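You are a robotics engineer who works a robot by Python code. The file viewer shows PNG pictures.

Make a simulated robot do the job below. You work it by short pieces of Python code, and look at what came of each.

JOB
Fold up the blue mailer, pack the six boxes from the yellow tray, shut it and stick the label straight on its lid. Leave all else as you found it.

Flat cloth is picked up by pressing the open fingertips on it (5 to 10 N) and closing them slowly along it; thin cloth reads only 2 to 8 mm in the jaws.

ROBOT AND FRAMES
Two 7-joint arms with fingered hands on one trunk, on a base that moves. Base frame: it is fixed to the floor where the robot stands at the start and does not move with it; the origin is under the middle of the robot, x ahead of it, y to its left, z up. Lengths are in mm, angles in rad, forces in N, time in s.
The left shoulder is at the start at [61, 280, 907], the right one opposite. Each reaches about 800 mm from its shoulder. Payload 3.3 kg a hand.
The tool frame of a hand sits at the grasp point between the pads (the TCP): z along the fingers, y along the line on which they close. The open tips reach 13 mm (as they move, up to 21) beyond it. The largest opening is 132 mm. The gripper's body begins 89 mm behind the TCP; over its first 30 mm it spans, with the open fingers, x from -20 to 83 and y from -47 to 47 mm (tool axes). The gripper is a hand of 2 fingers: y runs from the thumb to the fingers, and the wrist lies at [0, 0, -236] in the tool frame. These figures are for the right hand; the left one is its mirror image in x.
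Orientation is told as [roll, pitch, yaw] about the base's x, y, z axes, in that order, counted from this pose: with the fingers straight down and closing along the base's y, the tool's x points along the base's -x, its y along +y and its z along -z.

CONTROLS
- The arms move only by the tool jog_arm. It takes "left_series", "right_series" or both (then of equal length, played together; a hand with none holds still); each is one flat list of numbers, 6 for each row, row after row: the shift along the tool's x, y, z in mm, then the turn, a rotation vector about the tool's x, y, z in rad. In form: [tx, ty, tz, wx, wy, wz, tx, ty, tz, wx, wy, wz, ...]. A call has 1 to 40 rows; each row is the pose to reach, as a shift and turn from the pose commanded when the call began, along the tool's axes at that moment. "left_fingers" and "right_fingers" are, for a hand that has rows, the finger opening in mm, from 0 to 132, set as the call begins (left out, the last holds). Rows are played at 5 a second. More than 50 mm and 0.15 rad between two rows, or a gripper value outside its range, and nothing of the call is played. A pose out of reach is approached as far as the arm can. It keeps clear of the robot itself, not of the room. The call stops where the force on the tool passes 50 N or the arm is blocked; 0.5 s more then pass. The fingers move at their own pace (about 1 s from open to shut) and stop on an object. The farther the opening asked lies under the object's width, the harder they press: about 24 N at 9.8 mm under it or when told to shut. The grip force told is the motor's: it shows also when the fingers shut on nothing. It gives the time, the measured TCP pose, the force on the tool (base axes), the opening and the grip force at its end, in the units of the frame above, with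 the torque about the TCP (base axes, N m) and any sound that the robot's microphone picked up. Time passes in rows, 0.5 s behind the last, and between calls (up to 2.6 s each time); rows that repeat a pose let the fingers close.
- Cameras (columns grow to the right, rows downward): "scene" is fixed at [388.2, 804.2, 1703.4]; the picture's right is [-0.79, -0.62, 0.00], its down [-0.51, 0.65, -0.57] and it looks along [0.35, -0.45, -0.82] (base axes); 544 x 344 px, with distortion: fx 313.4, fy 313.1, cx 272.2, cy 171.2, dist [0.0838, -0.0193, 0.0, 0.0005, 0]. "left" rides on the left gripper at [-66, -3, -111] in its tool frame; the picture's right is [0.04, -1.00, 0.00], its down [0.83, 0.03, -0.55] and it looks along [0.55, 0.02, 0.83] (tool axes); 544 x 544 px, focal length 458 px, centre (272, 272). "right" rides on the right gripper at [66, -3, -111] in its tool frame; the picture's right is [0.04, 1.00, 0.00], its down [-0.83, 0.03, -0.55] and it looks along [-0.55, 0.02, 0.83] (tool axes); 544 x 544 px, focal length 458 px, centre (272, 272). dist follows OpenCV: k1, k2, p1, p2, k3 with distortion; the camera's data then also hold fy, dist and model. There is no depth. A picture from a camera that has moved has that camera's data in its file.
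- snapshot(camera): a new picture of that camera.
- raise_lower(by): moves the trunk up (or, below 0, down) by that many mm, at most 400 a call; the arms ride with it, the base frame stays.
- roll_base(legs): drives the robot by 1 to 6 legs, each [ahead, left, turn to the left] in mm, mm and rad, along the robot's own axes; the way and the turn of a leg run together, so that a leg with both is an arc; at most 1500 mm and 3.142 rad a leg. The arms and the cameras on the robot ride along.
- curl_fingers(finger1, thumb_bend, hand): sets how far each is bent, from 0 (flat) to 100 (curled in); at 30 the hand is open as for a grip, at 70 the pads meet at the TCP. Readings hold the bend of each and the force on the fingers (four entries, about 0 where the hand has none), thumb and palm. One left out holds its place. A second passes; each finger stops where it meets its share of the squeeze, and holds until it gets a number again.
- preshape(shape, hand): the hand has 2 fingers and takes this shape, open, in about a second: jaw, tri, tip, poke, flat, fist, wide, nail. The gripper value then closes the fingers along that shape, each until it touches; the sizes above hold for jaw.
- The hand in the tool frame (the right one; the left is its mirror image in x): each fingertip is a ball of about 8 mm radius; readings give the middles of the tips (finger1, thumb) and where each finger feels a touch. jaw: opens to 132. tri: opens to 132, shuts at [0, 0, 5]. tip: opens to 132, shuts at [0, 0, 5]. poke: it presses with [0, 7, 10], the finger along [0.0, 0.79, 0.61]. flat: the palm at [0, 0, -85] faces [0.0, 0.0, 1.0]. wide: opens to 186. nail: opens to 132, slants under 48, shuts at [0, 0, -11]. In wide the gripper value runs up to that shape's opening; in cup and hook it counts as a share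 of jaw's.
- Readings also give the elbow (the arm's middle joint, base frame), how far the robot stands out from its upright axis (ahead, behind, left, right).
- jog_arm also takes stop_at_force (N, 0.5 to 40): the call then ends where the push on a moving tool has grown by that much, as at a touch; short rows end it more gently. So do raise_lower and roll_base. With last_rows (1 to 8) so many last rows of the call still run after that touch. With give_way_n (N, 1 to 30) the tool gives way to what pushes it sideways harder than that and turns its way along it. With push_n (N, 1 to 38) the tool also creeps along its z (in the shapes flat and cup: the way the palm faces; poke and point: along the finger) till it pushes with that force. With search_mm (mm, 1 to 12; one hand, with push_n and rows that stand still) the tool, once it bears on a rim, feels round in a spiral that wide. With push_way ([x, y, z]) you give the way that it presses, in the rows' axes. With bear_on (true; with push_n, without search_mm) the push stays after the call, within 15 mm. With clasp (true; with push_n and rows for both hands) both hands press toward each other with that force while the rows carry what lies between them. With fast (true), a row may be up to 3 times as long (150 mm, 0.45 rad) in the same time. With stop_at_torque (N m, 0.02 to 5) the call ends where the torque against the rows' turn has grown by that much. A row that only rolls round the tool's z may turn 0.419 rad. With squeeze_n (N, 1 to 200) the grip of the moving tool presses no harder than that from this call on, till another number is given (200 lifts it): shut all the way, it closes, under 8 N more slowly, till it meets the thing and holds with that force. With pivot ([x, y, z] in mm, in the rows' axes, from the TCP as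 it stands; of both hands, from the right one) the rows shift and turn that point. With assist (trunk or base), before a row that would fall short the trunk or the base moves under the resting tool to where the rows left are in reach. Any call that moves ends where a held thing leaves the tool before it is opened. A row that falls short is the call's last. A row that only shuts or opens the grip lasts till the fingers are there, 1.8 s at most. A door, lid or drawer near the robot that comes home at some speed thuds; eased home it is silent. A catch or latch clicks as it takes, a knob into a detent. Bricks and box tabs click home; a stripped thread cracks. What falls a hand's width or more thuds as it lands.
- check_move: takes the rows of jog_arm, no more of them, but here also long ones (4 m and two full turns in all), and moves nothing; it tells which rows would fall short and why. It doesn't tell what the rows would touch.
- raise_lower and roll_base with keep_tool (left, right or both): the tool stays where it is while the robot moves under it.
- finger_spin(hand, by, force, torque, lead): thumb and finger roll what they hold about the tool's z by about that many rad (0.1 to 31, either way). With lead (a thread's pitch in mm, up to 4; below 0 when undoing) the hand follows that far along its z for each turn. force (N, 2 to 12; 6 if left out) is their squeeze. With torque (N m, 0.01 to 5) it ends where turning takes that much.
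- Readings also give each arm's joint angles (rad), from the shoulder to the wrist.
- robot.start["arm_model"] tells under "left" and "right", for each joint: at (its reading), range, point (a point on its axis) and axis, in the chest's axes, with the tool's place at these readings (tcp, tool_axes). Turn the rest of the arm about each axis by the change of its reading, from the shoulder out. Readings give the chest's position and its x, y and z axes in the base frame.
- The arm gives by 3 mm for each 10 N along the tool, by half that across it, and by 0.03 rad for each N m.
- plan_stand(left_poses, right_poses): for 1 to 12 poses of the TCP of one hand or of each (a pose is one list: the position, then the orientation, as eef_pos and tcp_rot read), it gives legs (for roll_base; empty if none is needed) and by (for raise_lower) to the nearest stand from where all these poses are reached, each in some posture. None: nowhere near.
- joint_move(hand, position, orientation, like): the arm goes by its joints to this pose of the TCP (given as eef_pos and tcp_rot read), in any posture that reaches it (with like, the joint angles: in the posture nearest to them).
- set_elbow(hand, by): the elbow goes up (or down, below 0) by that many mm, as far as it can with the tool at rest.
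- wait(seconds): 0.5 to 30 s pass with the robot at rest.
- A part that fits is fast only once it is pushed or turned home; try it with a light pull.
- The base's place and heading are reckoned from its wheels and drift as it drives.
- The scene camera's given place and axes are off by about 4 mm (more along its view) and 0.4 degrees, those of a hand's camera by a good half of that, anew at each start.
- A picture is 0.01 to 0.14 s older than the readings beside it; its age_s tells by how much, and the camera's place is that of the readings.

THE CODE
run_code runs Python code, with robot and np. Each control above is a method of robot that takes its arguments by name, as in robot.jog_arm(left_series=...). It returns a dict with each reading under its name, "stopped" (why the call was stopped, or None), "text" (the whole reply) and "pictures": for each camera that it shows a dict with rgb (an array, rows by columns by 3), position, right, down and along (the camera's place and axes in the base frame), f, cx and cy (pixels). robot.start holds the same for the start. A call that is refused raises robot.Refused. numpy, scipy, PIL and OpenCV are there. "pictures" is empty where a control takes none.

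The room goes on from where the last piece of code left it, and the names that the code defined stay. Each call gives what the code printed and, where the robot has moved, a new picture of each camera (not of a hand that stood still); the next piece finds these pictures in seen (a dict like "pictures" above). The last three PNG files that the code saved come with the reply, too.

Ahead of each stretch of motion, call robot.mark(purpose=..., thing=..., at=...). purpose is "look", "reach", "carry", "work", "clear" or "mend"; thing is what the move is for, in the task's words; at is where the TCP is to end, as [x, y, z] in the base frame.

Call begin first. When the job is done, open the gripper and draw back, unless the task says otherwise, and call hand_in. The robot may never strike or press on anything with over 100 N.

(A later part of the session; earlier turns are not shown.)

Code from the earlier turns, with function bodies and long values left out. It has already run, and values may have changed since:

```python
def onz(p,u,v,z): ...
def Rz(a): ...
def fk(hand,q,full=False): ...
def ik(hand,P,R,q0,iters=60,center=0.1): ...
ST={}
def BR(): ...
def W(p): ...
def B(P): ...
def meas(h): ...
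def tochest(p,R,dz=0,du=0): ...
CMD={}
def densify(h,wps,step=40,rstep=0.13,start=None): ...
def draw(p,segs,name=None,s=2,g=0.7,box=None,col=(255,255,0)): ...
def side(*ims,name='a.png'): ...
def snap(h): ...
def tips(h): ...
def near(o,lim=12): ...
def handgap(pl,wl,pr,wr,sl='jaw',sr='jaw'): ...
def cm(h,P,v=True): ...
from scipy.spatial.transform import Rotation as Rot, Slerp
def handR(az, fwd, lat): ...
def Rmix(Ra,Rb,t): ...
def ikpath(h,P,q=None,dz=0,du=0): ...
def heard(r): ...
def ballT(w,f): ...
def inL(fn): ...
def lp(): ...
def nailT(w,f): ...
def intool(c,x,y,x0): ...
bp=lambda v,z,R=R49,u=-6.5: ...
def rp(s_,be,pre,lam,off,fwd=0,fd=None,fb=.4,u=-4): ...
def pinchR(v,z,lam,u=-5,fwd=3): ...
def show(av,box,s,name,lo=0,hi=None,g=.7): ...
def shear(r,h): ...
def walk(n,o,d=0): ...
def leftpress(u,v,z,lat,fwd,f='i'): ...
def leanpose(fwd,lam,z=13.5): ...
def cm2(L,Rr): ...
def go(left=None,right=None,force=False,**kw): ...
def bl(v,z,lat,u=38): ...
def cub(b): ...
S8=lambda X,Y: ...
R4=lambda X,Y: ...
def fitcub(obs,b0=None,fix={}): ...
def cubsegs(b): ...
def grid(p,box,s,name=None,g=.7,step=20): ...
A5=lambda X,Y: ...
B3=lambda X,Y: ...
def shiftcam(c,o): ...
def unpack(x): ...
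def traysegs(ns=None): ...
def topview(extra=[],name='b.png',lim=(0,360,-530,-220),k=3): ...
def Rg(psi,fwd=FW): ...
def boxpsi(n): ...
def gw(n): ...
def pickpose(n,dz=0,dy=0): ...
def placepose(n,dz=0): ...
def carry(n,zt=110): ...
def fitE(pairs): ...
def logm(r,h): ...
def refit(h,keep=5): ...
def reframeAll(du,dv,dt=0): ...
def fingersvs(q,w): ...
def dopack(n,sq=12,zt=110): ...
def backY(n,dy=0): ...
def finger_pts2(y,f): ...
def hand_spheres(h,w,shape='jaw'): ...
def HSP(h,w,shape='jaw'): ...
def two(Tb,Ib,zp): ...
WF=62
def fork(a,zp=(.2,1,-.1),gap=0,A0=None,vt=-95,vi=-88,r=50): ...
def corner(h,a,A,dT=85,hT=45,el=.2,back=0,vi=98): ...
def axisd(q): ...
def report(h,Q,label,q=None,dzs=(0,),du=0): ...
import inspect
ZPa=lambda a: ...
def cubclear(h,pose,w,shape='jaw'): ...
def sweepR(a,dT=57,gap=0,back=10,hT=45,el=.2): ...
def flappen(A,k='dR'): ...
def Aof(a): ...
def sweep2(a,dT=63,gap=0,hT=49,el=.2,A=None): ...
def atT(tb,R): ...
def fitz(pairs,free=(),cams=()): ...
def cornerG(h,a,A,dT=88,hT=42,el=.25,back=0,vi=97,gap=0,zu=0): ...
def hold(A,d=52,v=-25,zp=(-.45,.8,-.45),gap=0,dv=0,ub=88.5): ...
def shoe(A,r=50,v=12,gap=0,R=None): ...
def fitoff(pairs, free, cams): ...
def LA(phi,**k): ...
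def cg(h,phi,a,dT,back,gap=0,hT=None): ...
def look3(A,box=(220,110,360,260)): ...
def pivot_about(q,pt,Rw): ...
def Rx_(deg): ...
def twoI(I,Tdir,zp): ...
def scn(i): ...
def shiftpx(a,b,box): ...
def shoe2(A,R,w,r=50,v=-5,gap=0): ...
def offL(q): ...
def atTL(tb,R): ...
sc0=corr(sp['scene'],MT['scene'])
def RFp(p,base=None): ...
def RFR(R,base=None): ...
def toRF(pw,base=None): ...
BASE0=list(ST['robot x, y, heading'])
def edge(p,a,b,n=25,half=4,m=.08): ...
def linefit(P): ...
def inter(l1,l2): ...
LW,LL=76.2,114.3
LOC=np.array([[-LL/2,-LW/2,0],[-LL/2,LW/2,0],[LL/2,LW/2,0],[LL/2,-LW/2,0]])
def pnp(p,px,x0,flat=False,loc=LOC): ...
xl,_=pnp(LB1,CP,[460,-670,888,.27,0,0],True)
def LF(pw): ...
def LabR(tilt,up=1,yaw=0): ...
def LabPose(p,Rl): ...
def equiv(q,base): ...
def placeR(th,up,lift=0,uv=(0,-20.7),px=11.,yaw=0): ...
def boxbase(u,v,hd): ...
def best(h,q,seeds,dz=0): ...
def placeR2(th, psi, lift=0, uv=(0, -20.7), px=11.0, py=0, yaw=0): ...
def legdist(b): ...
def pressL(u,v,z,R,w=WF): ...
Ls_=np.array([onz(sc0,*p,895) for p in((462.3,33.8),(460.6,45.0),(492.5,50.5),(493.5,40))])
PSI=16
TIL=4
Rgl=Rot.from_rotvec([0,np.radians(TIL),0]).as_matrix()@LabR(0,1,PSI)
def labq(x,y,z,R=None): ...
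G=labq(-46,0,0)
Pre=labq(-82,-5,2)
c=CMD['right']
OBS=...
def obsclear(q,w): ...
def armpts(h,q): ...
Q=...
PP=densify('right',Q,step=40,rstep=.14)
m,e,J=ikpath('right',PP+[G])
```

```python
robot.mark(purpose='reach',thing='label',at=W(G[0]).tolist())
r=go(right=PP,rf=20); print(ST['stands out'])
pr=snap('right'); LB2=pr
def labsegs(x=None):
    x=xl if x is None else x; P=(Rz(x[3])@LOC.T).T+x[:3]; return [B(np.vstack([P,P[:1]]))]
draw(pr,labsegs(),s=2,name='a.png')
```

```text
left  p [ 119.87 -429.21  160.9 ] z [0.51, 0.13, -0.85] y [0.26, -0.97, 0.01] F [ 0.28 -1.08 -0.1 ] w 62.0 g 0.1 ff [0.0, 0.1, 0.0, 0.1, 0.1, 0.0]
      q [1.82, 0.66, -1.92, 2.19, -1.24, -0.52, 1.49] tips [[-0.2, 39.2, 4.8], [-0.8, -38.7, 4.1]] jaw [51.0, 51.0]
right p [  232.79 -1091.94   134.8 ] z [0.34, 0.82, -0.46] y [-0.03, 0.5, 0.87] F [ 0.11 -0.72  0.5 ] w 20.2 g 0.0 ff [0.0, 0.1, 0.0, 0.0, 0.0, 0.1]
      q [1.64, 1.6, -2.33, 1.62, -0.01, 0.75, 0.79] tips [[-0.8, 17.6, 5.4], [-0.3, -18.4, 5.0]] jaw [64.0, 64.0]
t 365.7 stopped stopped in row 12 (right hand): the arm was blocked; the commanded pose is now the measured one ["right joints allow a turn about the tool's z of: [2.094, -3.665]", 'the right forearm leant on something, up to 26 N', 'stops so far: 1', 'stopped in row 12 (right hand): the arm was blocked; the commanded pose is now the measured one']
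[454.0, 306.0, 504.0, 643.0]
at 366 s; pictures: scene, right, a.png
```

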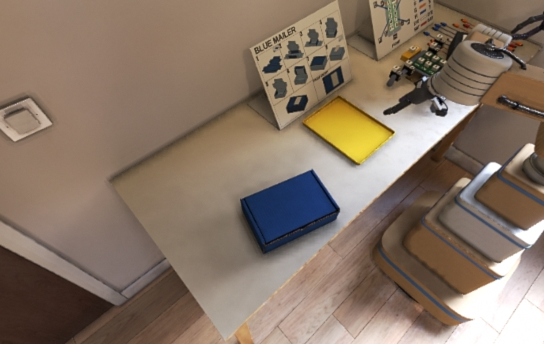

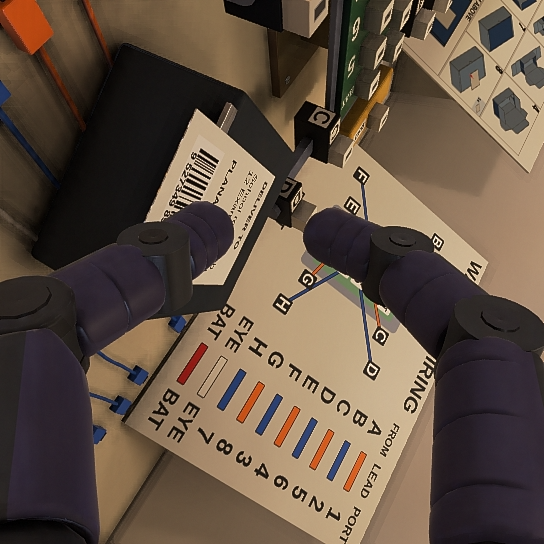

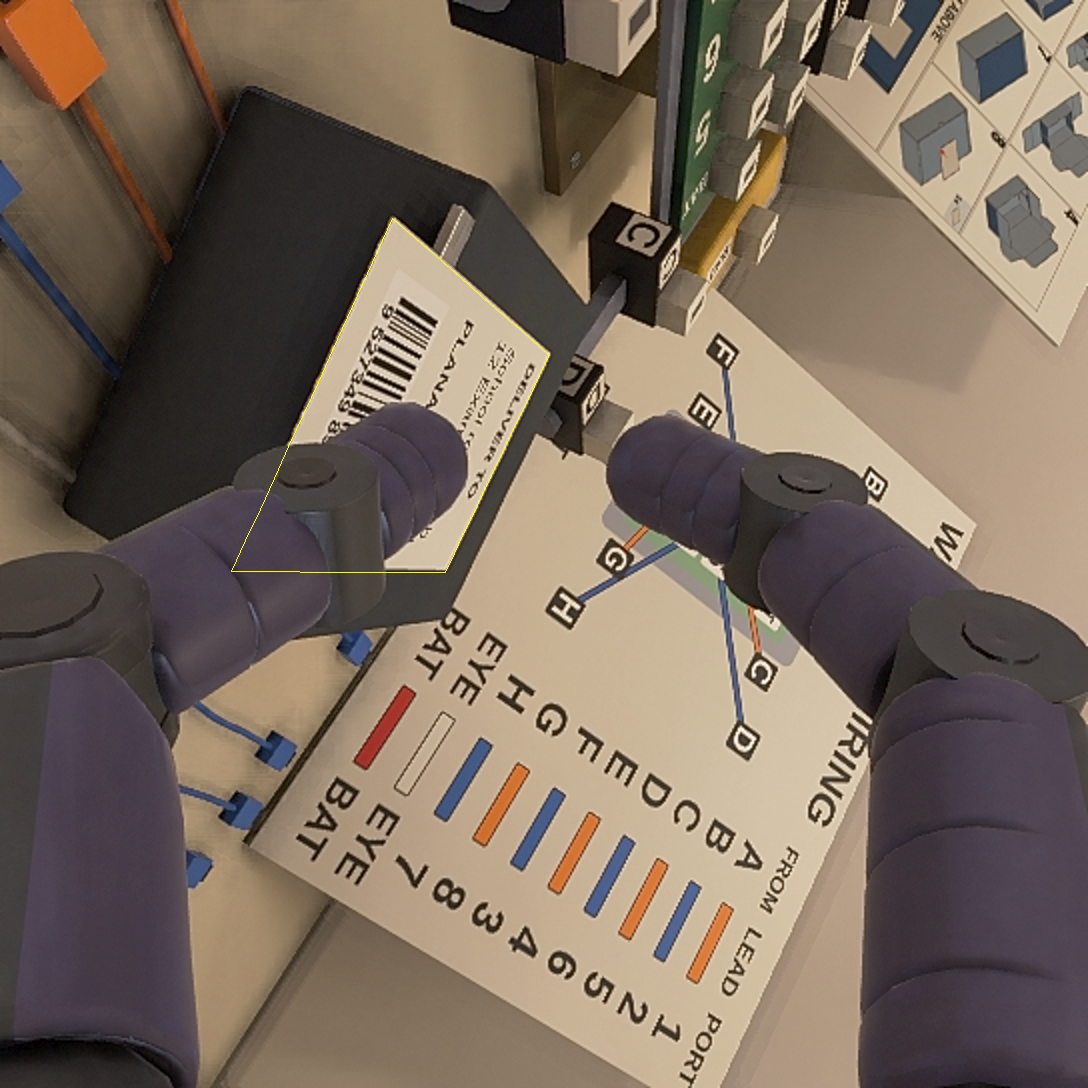

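```python
a=armpts('right',ST['right_joint angles']); print([np.round(x).tolist() for x in a],np.round(toRF(ST['right_elbow'])),np.round(toRF(ST['right_eef_pos'])))
print(r['text'])
psn=snap('scene'); grid(psn,(400,0,544,200),6,g=.7,name='a.png')
```

```text
[[19.0, -216.0, 1259.0], [20.0, -282.0, 1259.0], [17.0, -369.0, 1259.0], [33.0, -574.0, 1239.0], [184.0, -596.0, 1111.0], [238.0, -593.0, 1065.0], [268.0, -555.0, 1040.0]] [  33. -567. 1242.] [ 370. -425.  957.]
time_s: 365.7
left_eef_pos: [544.8, -17.4, 982.6]
left_tcp_rot: [0.014, 0.555, 2.982]
left_force: [-0.2, -1.1, -0.1]
left_moment: [-0.03, 0.0, 0.02]
left_gripper_width: 62.0
left_grip_force: 0.1
left_shape: jaw
left_bend: [51.0, 51.0]
left_finger forces: [0.0, 0.1, 0.0, 0.1, 0.1, 0.0]
left_fingertips: [[-0.2, 39.2, 4.8], [-0.8, -38.7, 4.1]]
left_joint angles: [1.822, 0.656, -1.925, 2.187, -1.239, -0.517, 1.491]
left_elbow: [409.1, 200.0, 1309.5]
right_eef_pos: [370.9, -666.8, 956.5]
right_tcp_rot: [1.085, -0.193, -0.726]
right_force: [-0.2, -0.7, 0.5]
right_moment: [0.01, 0.02, 0.0]
right_gripper_width: 20.2
right_grip_force: 0.0
right_shape: jaw
right_bend: [64.0, 64.0]
right_finger forces: [0.0, 0.1, 0.0, 0.0, 0.0, 0.1]
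right_fingertips: [[-0.8, 17.6, 5.4], [-0.3, -18.4, 5.0]]
right_joint angles: [1.644, 1.602, -2.334, 1.623, -0.014, 0.747, 0.791]
right_elbow: [14.6, -751.1, 1241.6]
right joints allow a turn about the tool's z of: [2.094, -3.665]
the right forearm leant on something, up to 26 N
trunk travel left (down, up): [-541.0, 220.0]
robot x, y, heading: [76.8, -186.3, -0.167]
stands out: [454.0, 306.0, 504.0, 643.0]
chest position: [79.6, -187.4, 1259.3]
chest axes: [[0.9862, -0.1647, -0.0143], [0.1647, 0.9863, 0.0005], [0.0141, -0.0028, 0.9999]]
stops so far: 1
stopped in row 12 (right hand): the arm was blocked; the commanded pose is now the measured one
at 366 s; pictures: a.png
```

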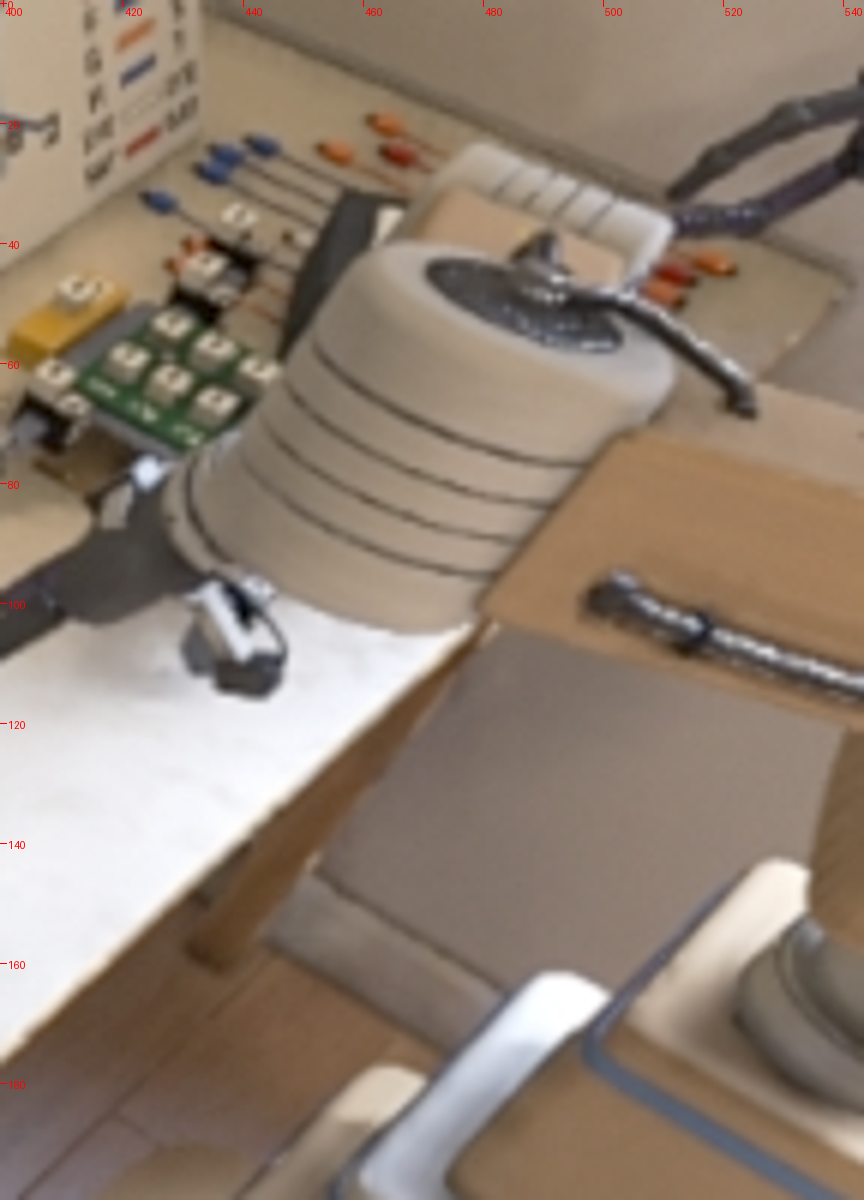

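```python
print('skirting foot',[np.round(toRF(onz(psn,*p,0))).tolist() for p in((444,156),(458,165),(470,172))],'top',[[np.round(toRF(onz(psn,*p,z))).tolist() for p in((453,144),(480,161))] for z in(80,100,120)],'leg',np.round(toRF(onz(psn,435,160,0))))
print('robot base in scene vs odometry: label offset',np.round(xl[:2]-Ls_.mean(0)[:2],1))
def ikbase(h,P,b,q=None,dz=0):
    return ikpath(h,[equiv(p,b) for p in P],q,dz)
def shifted(a,l,dh=0):
    x,y,h=ST['robot x, y, heading']; p=np.array([x,y,0])+Rz(h)@[a,l,0]; return [p[0],p[1],h+np.radians(dh)]
c=CMD['right']
for psi in (0,8,16):
  Rg_=Rot.from_rotvec([0,np.radians(TIL),0]).as_matrix()@LabR(0,1,psi); G_=labq(-46,4,0,Rg_); Pre_=labq(-82,2,2,Rg_)
  for a,l in((0,0),(0,90),(-40,90),(0,130)):
    b=shifted(a,l); P=densify('right',[(RFp([364,-425,925]),Rmix(c[1],G_[1],.6)),Pre_,G_],step=30,rstep=.12)
    m,e,J=ikbase('right',P,b); Y=np.array([[p[1]+l for p in armpts('right',j)[3:6]] for j in J])
    print(psi,(a,l),m,e,'min y elbow/wrist',np.round(Y.min(0)),'end',np.round(Y[-1]),np.round(J[-1],1))
```

```text
skirting foot [[315.0, -691.0, 0.0], [216.0, -690.0, -0.0], [139.0, -693.0, 0.0]] top [[[321.0, -739.0, 80.0], [141.0, -733.0, 80.0]], [[319.0, -717.0, 100.0], [141.0, -711.0, 100.0]], [[317.0, -696.0, 120.0], [141.0, -689.0, 120.0]]] leg [ 336. -620.    0.]
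robot base in scene vs odometry: label offset [8.3 6.7]
0 (0, 0) 0.34 0.0 min y elbow/wrist [-573. -590. -586.] end [-531. -509. -507.] [ 0.1  1.1 -1.3  1.4  1.   0.4  1.2]
0 (0, 90) 0.37 0.0 min y elbow/wrist [-476. -572. -586.] end [-431. -484. -507.] [ 0.   1.  -0.9  1.   0.9  0.7  1.4]
0 (-40, 90) 0.54 0.0 min y elbow/wrist [-467. -570. -586.] end [-420. -482. -507.] [ 0.2  1.  -1.   0.9  0.8  0.8  1.4]
0 (0, 130) 0.61 0.0 min y elbow/wrist [-423. -557. -586.] end [-380. -469. -507.] [ 0.   1.  -0.7  0.8  0.7  1.   1.4]
8 (0, 0) 0.38 0.0 min y elbow/wrist [-573. -592. -589.] end [-529. -534. -537.] [ 0.2  1.1 -1.2  1.2  0.9  0.6  1.3]
8 (0, 90) 0.45 0.0 min y elbow/wrist [-475. -575. -589.] end [-419. -503. -537.] [ 0.1  1.  -0.8  0.8  0.7  1.1  1.4]
8 (-40, 90) 0.57 0.0 min y elbow/wrist [-466. -572. -589.] end [-405. -500. -537.] [ 0.3  0.9 -0.9  0.6  0.6  1.1  1.3]
8 (0, 130) 0.44 0.0 min y elbow/wrist [-422. -558. -589.] end [-372. -492. -537.] [ 0.2  0.9 -0.6  0.5  0.3  1.3  1.1]
16 (0, 0) 0.35 0.0 min y elbow/wrist [-572. -595. -593.] end [-520. -554. -564.] [ 0.3  1.  -1.3  1.   0.9  0.8  1.4]
16 (0, 90) 0.44 0.0 min y elbow/wrist [-471. -578. -593.] end [-408. -522. -564.] [ 0.3  0.9 -0.8  0.5  0.4  1.4  1.2]
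16 (-40, 90) 0.0 35.2 min y elbow/wrist [-460. -573. -593.] end [-369. -515. -560.] [ 0.6  0.7 -1.   0.  -0.   1.6  0.9]
16 (0, 130) 0.3 23.3 min y elbow/wrist [-417. -557. -593.] end [-373. -513. -555.] [ 0.4  0.9 -0.8  0.3 -0.   1.5  0.9]
at 366 s; pictures: none, as the robot has not moved
```

```python
PSI=7
Rgl=Rot.from_rotvec([0,np.radians(TIL),0]).as_matrix()@LabR(0,1,PSI)
G=labq(-46,2,0); Pre=labq(-80,-1,2); c=CMD['right']
R1=Rz(np.radians(-12))@c[1]
PP=densify('right',[(RFp([368,-420,950]),R1),(RFp([366,-424,922]),Rmix(R1,G[1],.6)),Pre],step=25,rstep=.12)
m,e,J=ikpath('right',PP+[G]); print(len(PP),m,e); ok=True
for q,j in zip(PP+[G],J):
    a=armpts('right',j); print(np.round(toRF(W(q[0]))),'y',np.round([a[3][1],a[4][1],a[5][1]]),near(obsclear(q,20),25))
```

```text
7 0.33 0.0
[ 369. -422.  953.] y [-574. -581. -574.] {}
[ 368. -420.  950.] y [-574. -567. -556.] {}
[ 367. -421.  941.] y [-574. -568. -558.] {}
[ 367. -423.  931.] y [-570. -568. -558.] {}
[ 366. -424.  922.] y [-564. -565. -557.] {}
[ 375. -427.  910.] y [-552. -560. -555.] {'label': (24.2, 'ttip')}
[ 383. -430.  897.] y [-534. -550. -552.] {'plugs': (17.4, 'tmid'), 'table': (18.9, 'tprox'), 'label': (20.8, 'ttip')}
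[ 413. -414.  895.] y [-529. -534. -535.] {'plugs': (3.1, 'tprox'), 'label': (9.8, 'ttip'), 'bar': (11.8, 'ttip'), 'printer': (14.3, 'ttip'), 'table': (16.9, 'tprox')}
at 366 s; pictures: none, as the robot has not moved
```

```python
TIL=5; Rgl=Rot.from_rotvec([0,np.radians(TIL),0]).as_matrix()@LabR(0,1,PSI)
G=labq(-46,-3,0); Pre=labq(-78,-4,1)
PP=densify('right',[(RFp([368,-420,950]),R1),(RFp([367,-425,922]),Rmix(R1,G[1],.6)),Pre],step=25,rstep=.12)
print(near(obsclear(G,20),25))
robot.mark(purpose='reach',thing='label',at=W(G[0]).tolist())
r=go(right=PP); print(ST['stands out'])
pr=snap('right'); LB3=pr
draw(pr,labsegs(),s=2,name='a.png')
```

```text
{'plugs': (5.8, 'tprox'), 'label': (9.7, 'ftip'), 'bar': (12.0, 'ttip'), 'printer': (14.6, 'ttip'), 'table': (17.7, 'tprox')}
left  p [ 120.04 -429.57  161.  ] z [0.51, 0.13, -0.85] y [0.26, -0.97, 0.01] F [-0.17  0.14 -0.1 ] w 62.0 g 0.0 ff [0.0, 0.0, 0.0, 0.0, 0.0, 0.0]
      q [1.83, 0.66, -1.92, 2.19, -1.24, -0.52, 1.49] tips [[-0.2, 39.2, 4.8], [-0.8, -38.7, 4.1]] jaw [51.0, 51.0]
right p [  252.04 -1097.18    74.4 ] z [0.69, 0.72, -0.08] y [0.06, 0.06, 1.0] F [-0.37 -0.39  0.8 ] w 20.2 g 0.0 ff [0.0, 0.1, 0.0, 0.0, 0.0, 0.0]
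      q [0.49, 1.09, -1.98, 1.05, 1.41, 0.37, 1.65] tips [[-0.8, 17.6, 5.4], [-0.3, -18.4, 5.0]] jaw [64.0, 64.0]
t 368.1 stopped None ["right joints allow a turn about the tool's z of: [1.571, -4.538]", 'stops so far: 1']
[454.0, 306.0, 503.0, 617.0]
at 368 s; pictures: scene, right, a.png
```

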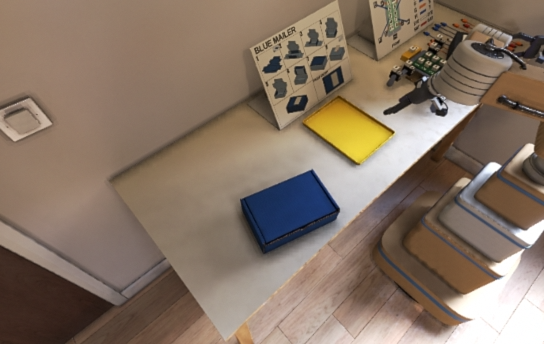

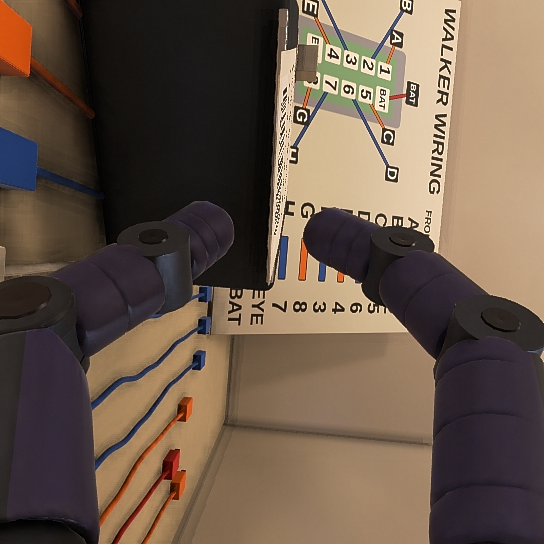

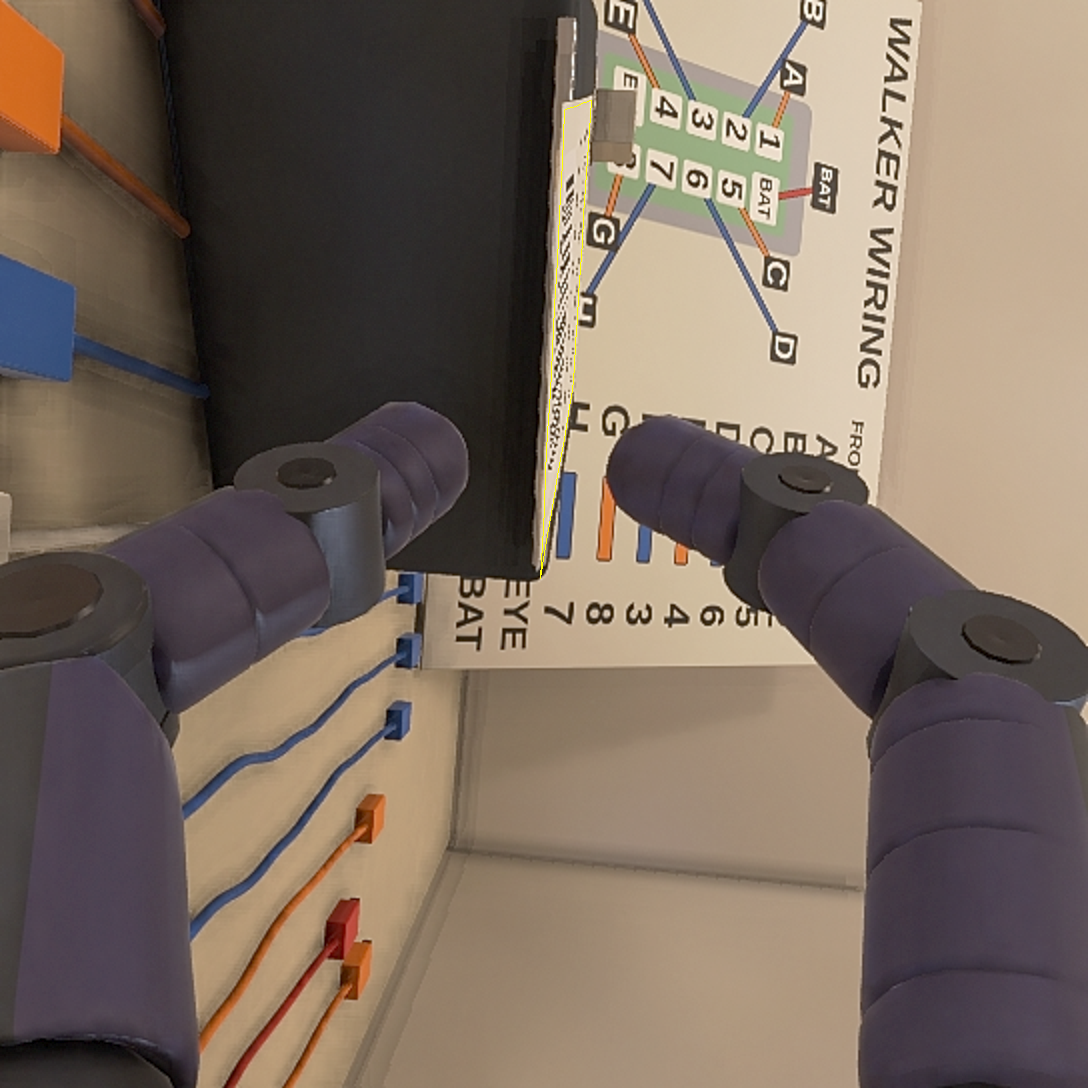

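```python
print(np.round(meas('right')[0]-CMD['right'][0],1))
PG=densify('right',[G],step=12)
r=go(right=PG,quiet=True); print(r['stopped'],[np.round(LF(W(t)),1).tolist() for t in tips('right')],ST['right_force'])
if not r['stopped']:
    r=go(right=[G],rf=0,squeeze_n=14); print([np.round(LF(W(t)),1).tolist() for t in tips('right')])
pr=snap('right')
draw(pr,labsegs(),s=2,name='a.png')
```

```text
[ 1.5 -2.6 -0.3]
None [[-43.7, -4.6, 16.7], [-47.1, -4.3, -19.2]] [-0.3, 0.3, 0.0]
left  p [ 120.32 -429.22  160.8 ] z [0.51, 0.13, -0.85] y [0.26, -0.97, 0.01] F [-0.41 -0.08 -0.9 ] w 62.0 g 0.1 ff [0.0, 0.0, 0.0, 0.1, 0.0, 0.0]
      q [1.83, 0.66, -1.92, 2.19, -1.24, -0.52, 1.49] tips [[-0.2, 39.2, 4.8], [-0.8, -38.7, 4.1]] jaw [51.0, 51.0]
right p [  276.62 -1075.      74.2 ] z [0.69, 0.72, -0.08] y [0.06, 0.05, 1.0] F [2.47 0.37 1.5 ] w 0.0 g 14.0 ff [11.2, 0.1, 0.0, 0.1, 2.4, 0.0]
      q [0.54, 1.08, -1.9, 1.1, 1.27, 0.39, 1.58] tips [[0.2, 6.0, 3.9], [-0.3, -5.6, 3.9]] jaw [71.0, 71.0]
t 370.5 stopped None ['left_mean force: [-0.24, 0.03, -0.32]', 'right_mean force: [0.47, -0.06, 0.26]', 'right_touch: [[-0.1, 1.6, 4.5], [0.1, 1.5, 4.4]]', "right joints allow a turn about the tool's z of: [1.571, -4.712]", 'stops so far: 1']
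[[-46.0, -5.1, 6.6], [-46.9, -5.6, -5.0]]
at 370 s; pictures: scene, right, a.png
```

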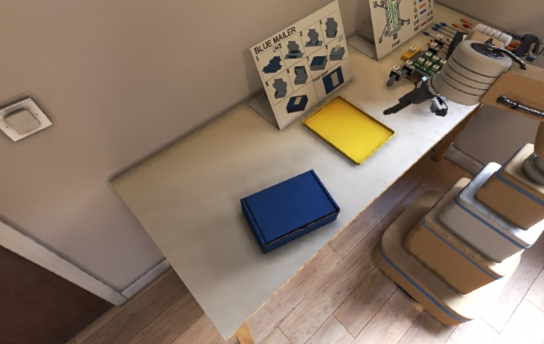

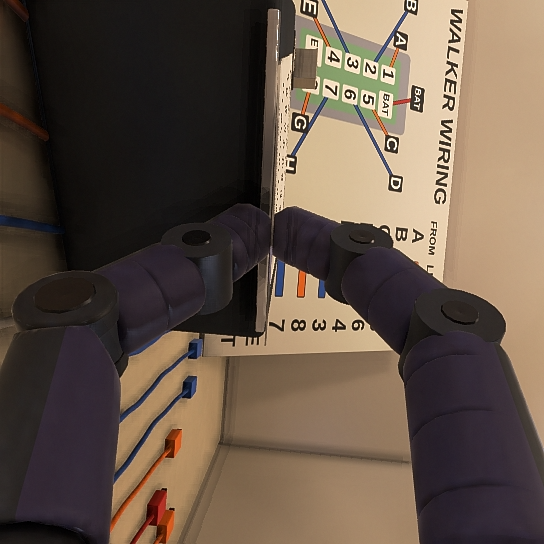

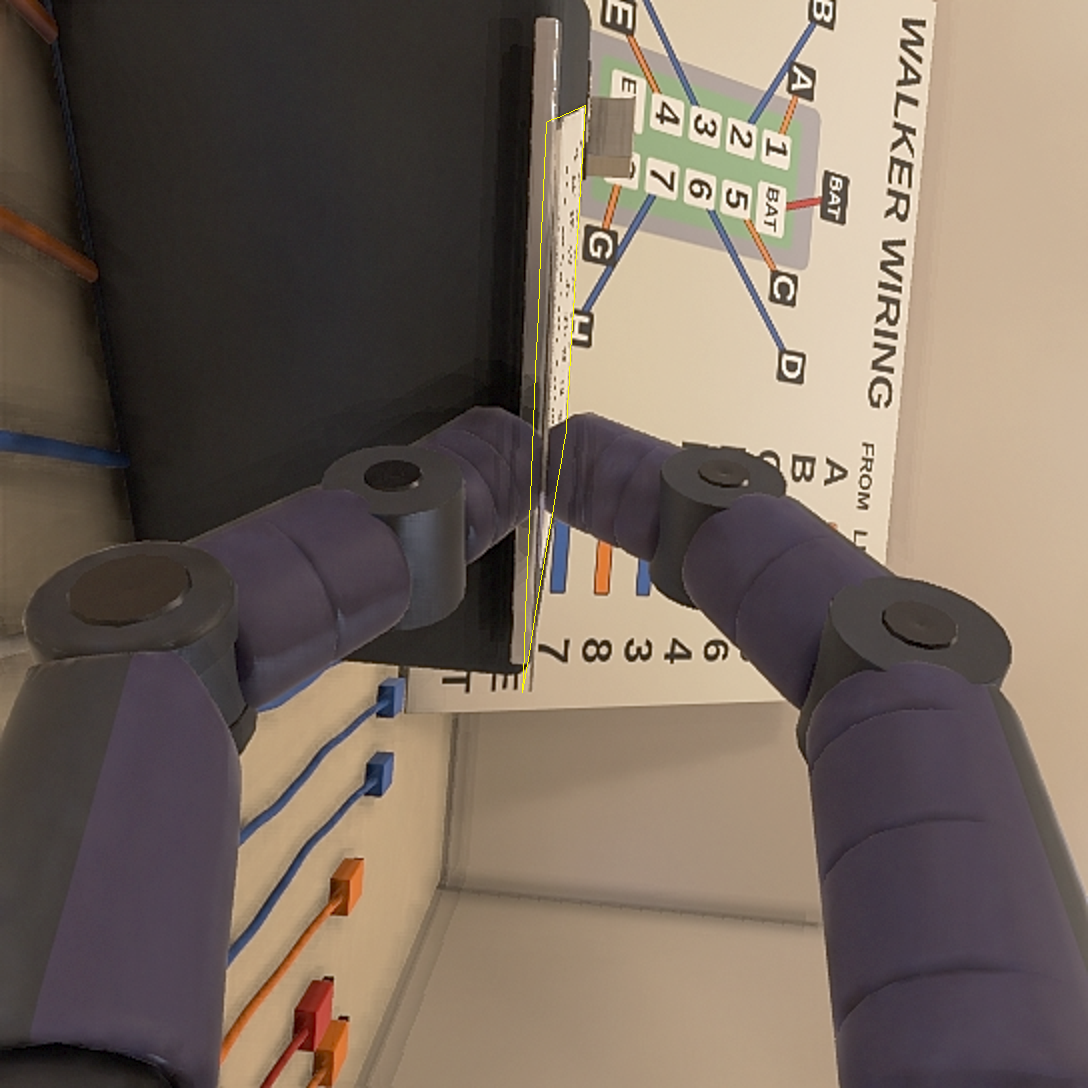

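```python
PU=[labq(-46,-3,4),labq(-46.5,-3,9),labq(-47.5,-3,15),labq(-49,-3,22)]
robot.mark(purpose='carry',thing='label',at=W(PU[-1][0]).tolist())
r=go(right=PU,stop_at_force=6); print([np.round(LF(W(t)),1).tolist() for t in tips('right')],heard(r))
pr=snap('right')
draw(pr,labsegs(),s=2,name='a.png')
```

```text
left  p [ 119.95 -429.61  161.  ] z [0.51, 0.13, -0.85] y [0.26, -0.97, 0.01] F [ 0.88 -0.48  0.7 ] w 62.0 g 0.0 ff [0.0, 0.0, 0.1, 0.0, 0.1, 0.0]
      q [1.83, 0.66, -1.92, 2.19, -1.24, -0.52, 1.49] tips [[-0.2, 39.2, 4.8], [-0.8, -38.7, 4.1]] jaw [51.0, 51.0]
right p [  272.73 -1076.35    96.7 ] z [0.69, 0.72, -0.08] y [0.06, 0.05, 1.0] F [-0.02  0.76 -0.5 ] w 0.0 g 14.1 ff [11.7, 0.0, 0.0, 0.1, 11.2, 0.1]
      q [0.6, 1.17, -1.94, 1.26, 1.23, 0.38, 1.51] tips [[0.2, 6.0, 3.9], [0.1, -5.1, 2.9]] jaw [71.0, 71.0]
t 371.9 stopped None ['right_touch: [[0.7, 0.1, 4.6], [0.2, 0.7, 3.4]]', "right joints allow a turn about the tool's z of: [1.571, -4.538]", 'stops so far: 1']
[[-49.9, -3.7, 29.0], [-51.7, -4.0, 18.1]] []
at 372 s; pictures: scene, right, a.png
```

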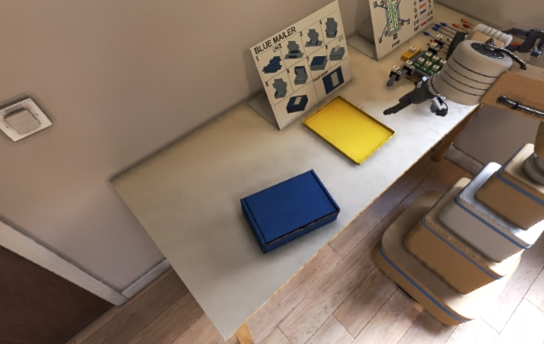

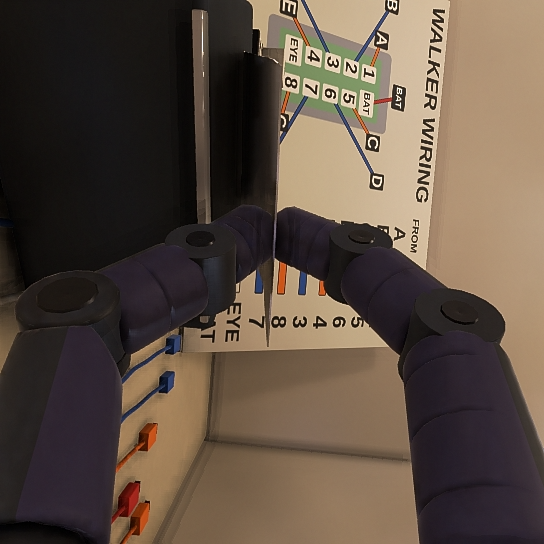

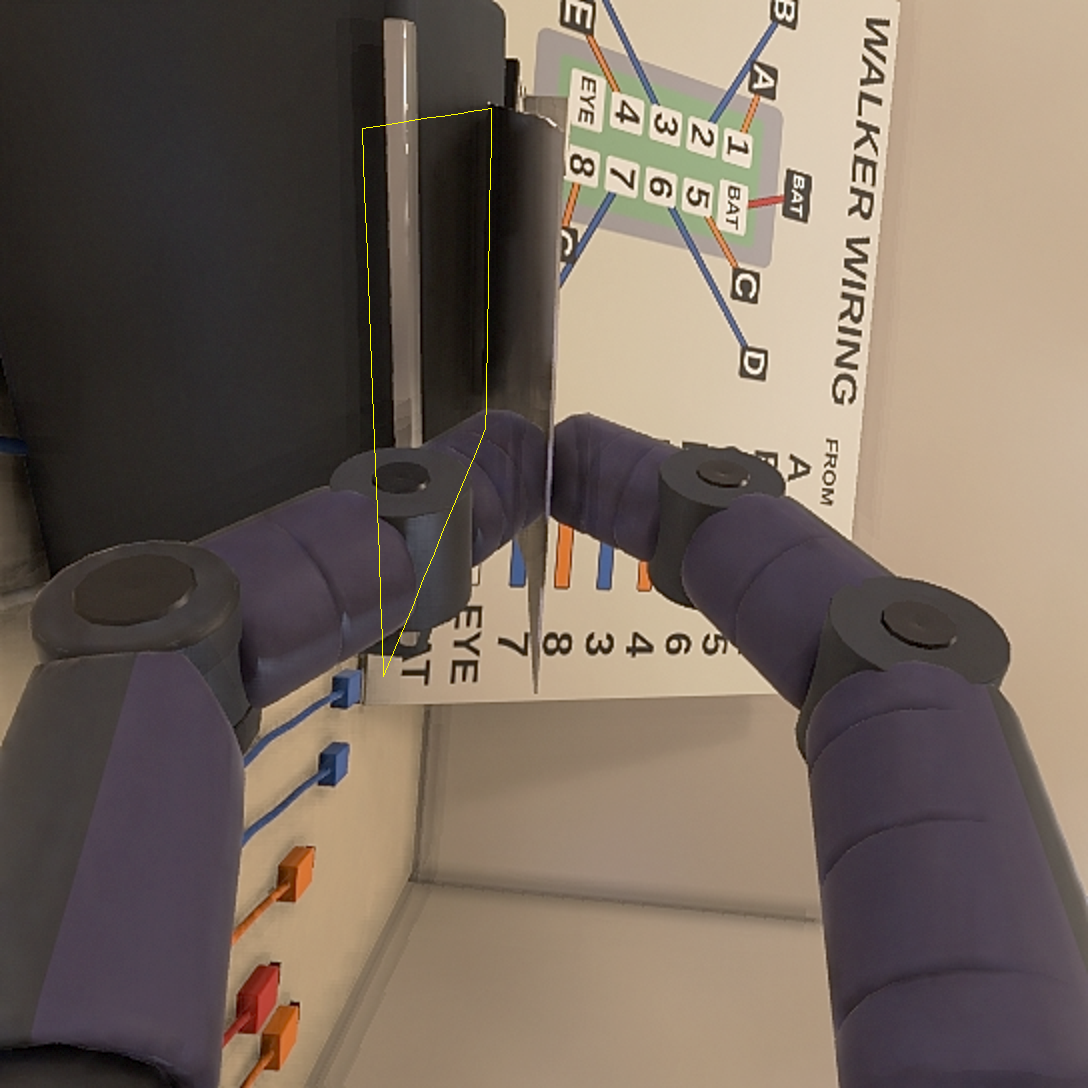

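```python
def carryR(tilt,az): return RFR(Rz(np.radians(az))@Rot.from_rotvec([0,np.radians(tilt),0]).as_matrix()@LabR(0,1,0))
c=CMD['right']
CQ=(RFp([420,-150,1045]),carryR(8,16))
Q=[(labq(-50,-2,45)[0],c[1],20),(labq(-54,2,85)[0],c[1],30),(RFp([408,-350,1025]),Rmix(c[1],CQ[1],.3)),CQ]
PC=densify('right',Q,step=40,rstep=.12); m,e,J=ikpath('right',PC); print(len(PC),m,e,np.round(J[-1],1),axisd(CQ),min(min(p[1] for p in armpts('right',j)[4:6]) for j in J),handgap(CMD['left'],WF,CQ,0))
cm('right',PC)
```

```text
13 0.12 0.0 [ 0.2  0.6 -1.1  2.4  1.  -0.7 -0.1] 290 -548.848413429401 (302.7, 'fprox', 'cam')
check right : every row is in reach
at 372 s; pictures: scene
```

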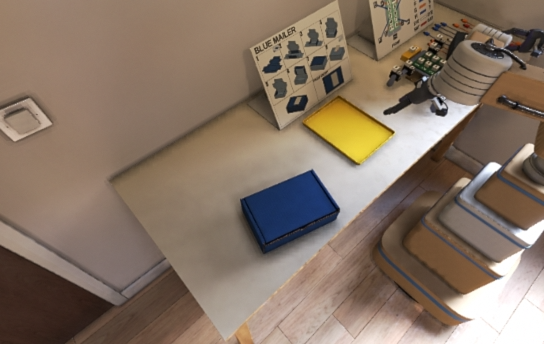

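```python
CQ=(RFp([445,-130,1035]),carryR(8,16))
Q=[(labq(-50,-2,45)[0],c[1],20),(labq(-52,4,90)[0],c[1],30),(RFp([418,-345,1030]),Rmix(c[1],CQ[1],.3)),CQ]
PC=densify('right',Q,step=40,rstep=.12)
robot.mark(purpose='carry',thing='label',at=W(CQ[0]).tolist())
r=go(right=PC)
pr=snap('right'); psn=snap('scene'); pl=snap('left')
side(draw(pr,[],s=2),draw(psn,[],s=4,box=(380,0,544,160)))
```

```text
left  p [ 120.39 -428.42  160.8 ] z [0.51, 0.12, -0.85] y [0.26, -0.97, 0.01] F [0.24 0.44 0.2 ] w 62.0 g 0.1 ff [0.1, 0.1, 0.0, 0.0, 0.1, 0.0]
      q [1.82, 0.66, -1.92, 2.19, -1.24, -0.52, 1.49] tips [[-0.2, 39.2, 4.8], [-0.8, -38.7, 4.1]] jaw [51.0, 51.0]
right p [ 225.62 -789.44  211.1 ] z [0.85, 0.51, -0.14] y [0.12, 0.07, 0.99] F [ 0.32  0.26 -0.1 ] w 0.0 g 14.2 ff [11.5, 0.0, 0.0, 0.1, 11.4, 0.0]
      q [0.57, 0.58, -1.6, 2.26, 1.32, -0.69, 0.06] tips [[0.2, 6.0, 3.9], [0.1, -5.1, 2.9]] jaw [71.0, 72.0]
t 375.6 stopped None ['right_touch: [[0.0, 1.0, 4.0], [0.3, 1.5, 4.7]]', "right joints allow a turn about the tool's z of: [2.967, -2.967]", 'stops so far: 1']
at 376 s; pictures: scene, right, a.png
```

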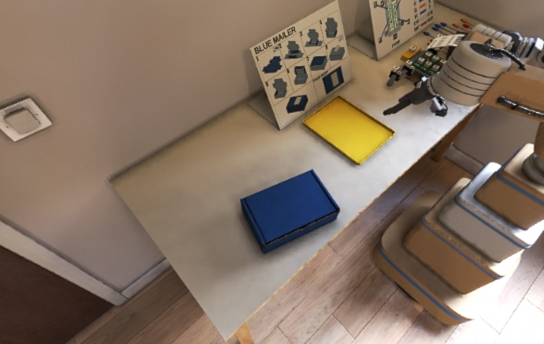

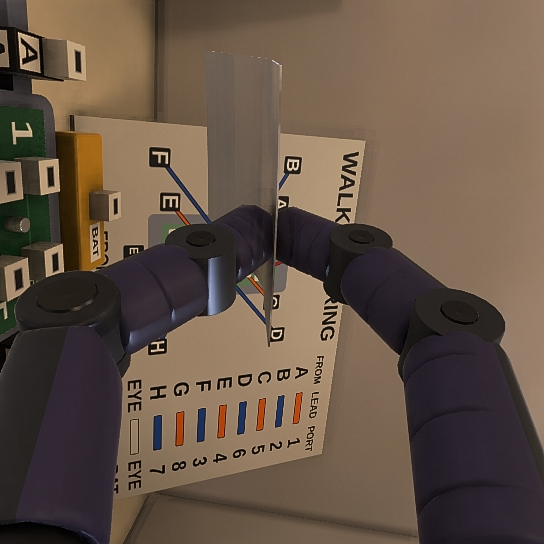

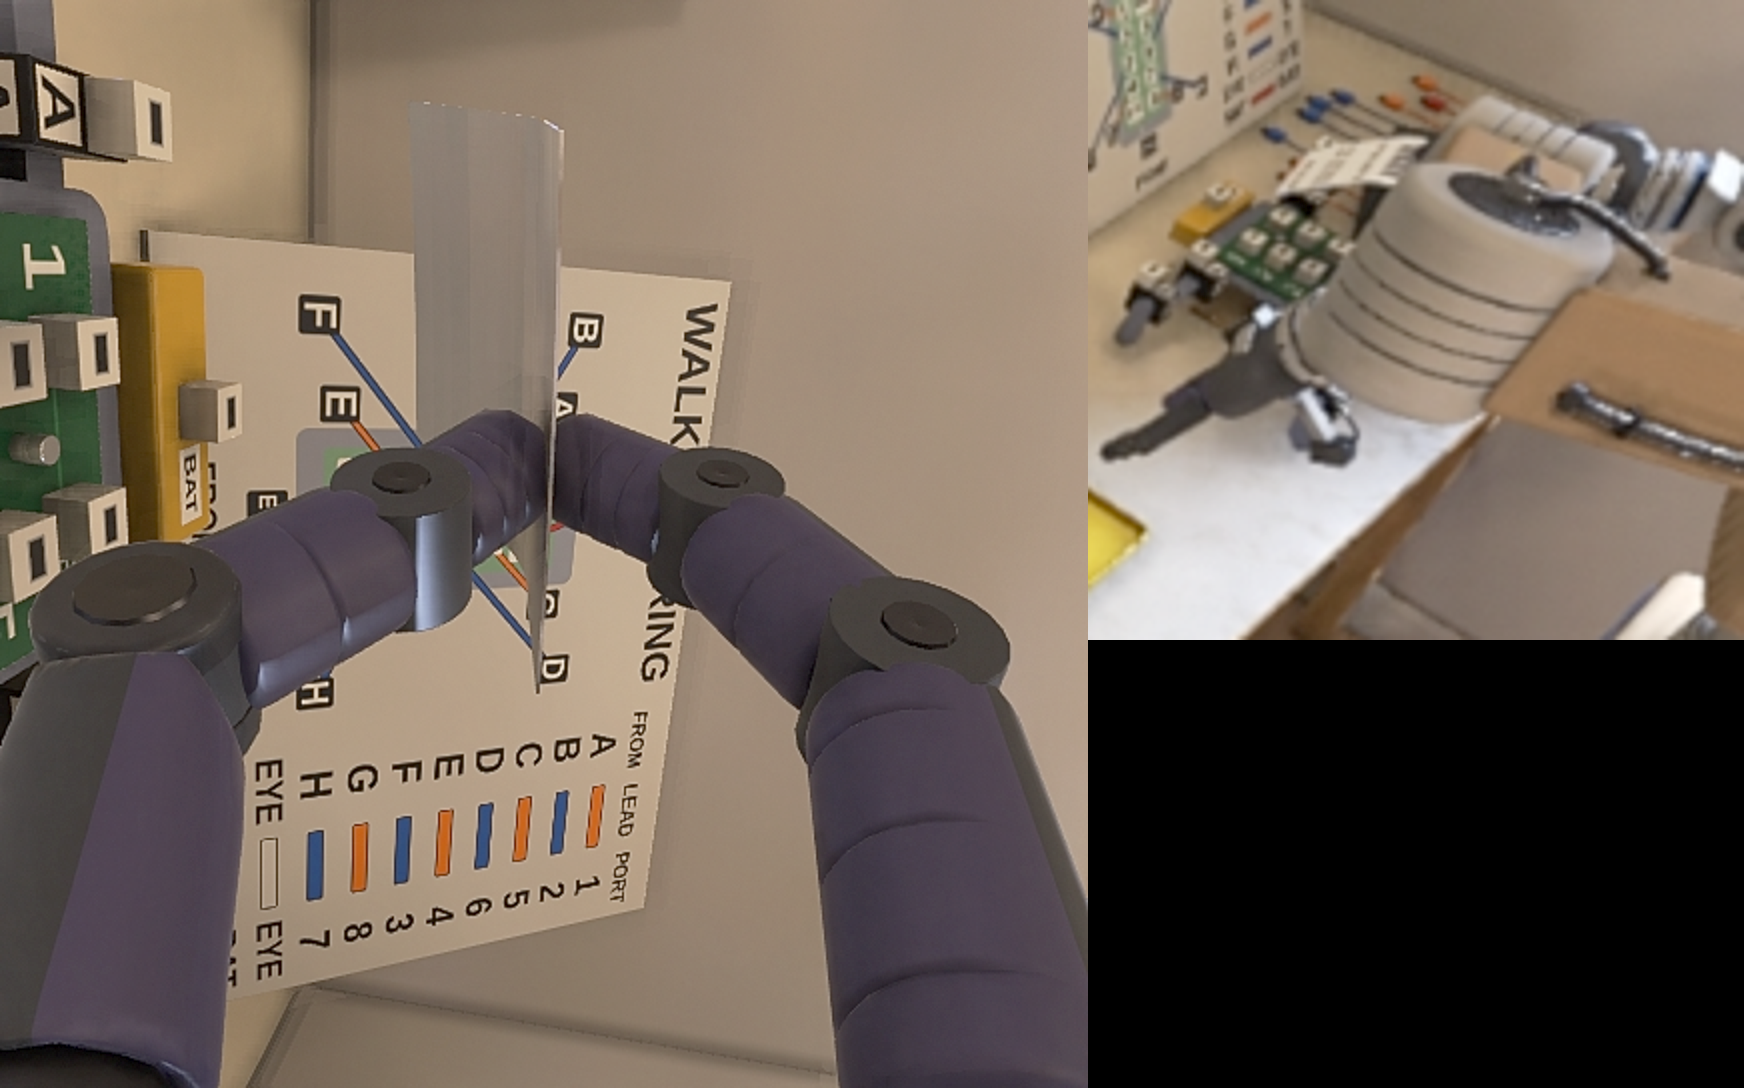

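```python
LH1=pr
pm,Rm_=meas('right')
def inTool(p,px,ylab,pose):
    # label frame carried by the hand: origin at the pinch, x along the label, z up
    Rl=pose[1]@LabR(0,1,PSI).T; o=pose[0]+pose[1]@[0,0.7,4.]
    c=B(p['position']); d=BR().T@(np.array(p['along'])+np.array(p['right'])*(px[0]-p['cx'])/p['f']+np.array(p['down'])*(px[1]-p['cy'])/p['f'])
    c=Rl.T@(c-o); d=Rl.T@d; t=(ylab-c[1])/d[1]; return c+d*t
for px in((205,51),(222,52.5),(245,55.5),(262,57.5),(274,60),(281,64)): print(px,np.round(inTool(pr,px,38.1+5.3,(pm,Rm_)),1))
print('front right',np.round(inTool(pr,(269,346),-38.1+5.3,(pm,Rm_)),1))
grid(pr,(190,30,300,110),10,g=.7,step=10,name='a.png')
```

```text
(205, 51) [ 52.2  43.4 -26.2]
(222, 52.5) [ 42.3  43.4 -19.5]
(245, 55.5) [ 20.4  43.4 -11.1]
(262, 57.5) [ 9.4 43.4 -6.1]
(274, 60) [-5.1 43.4 -3.2]
(281, 64) [-25.3  43.4  -2. ]
front right [-10.3 -32.8  -1.3]
at 376 s; pictures: a.png
```

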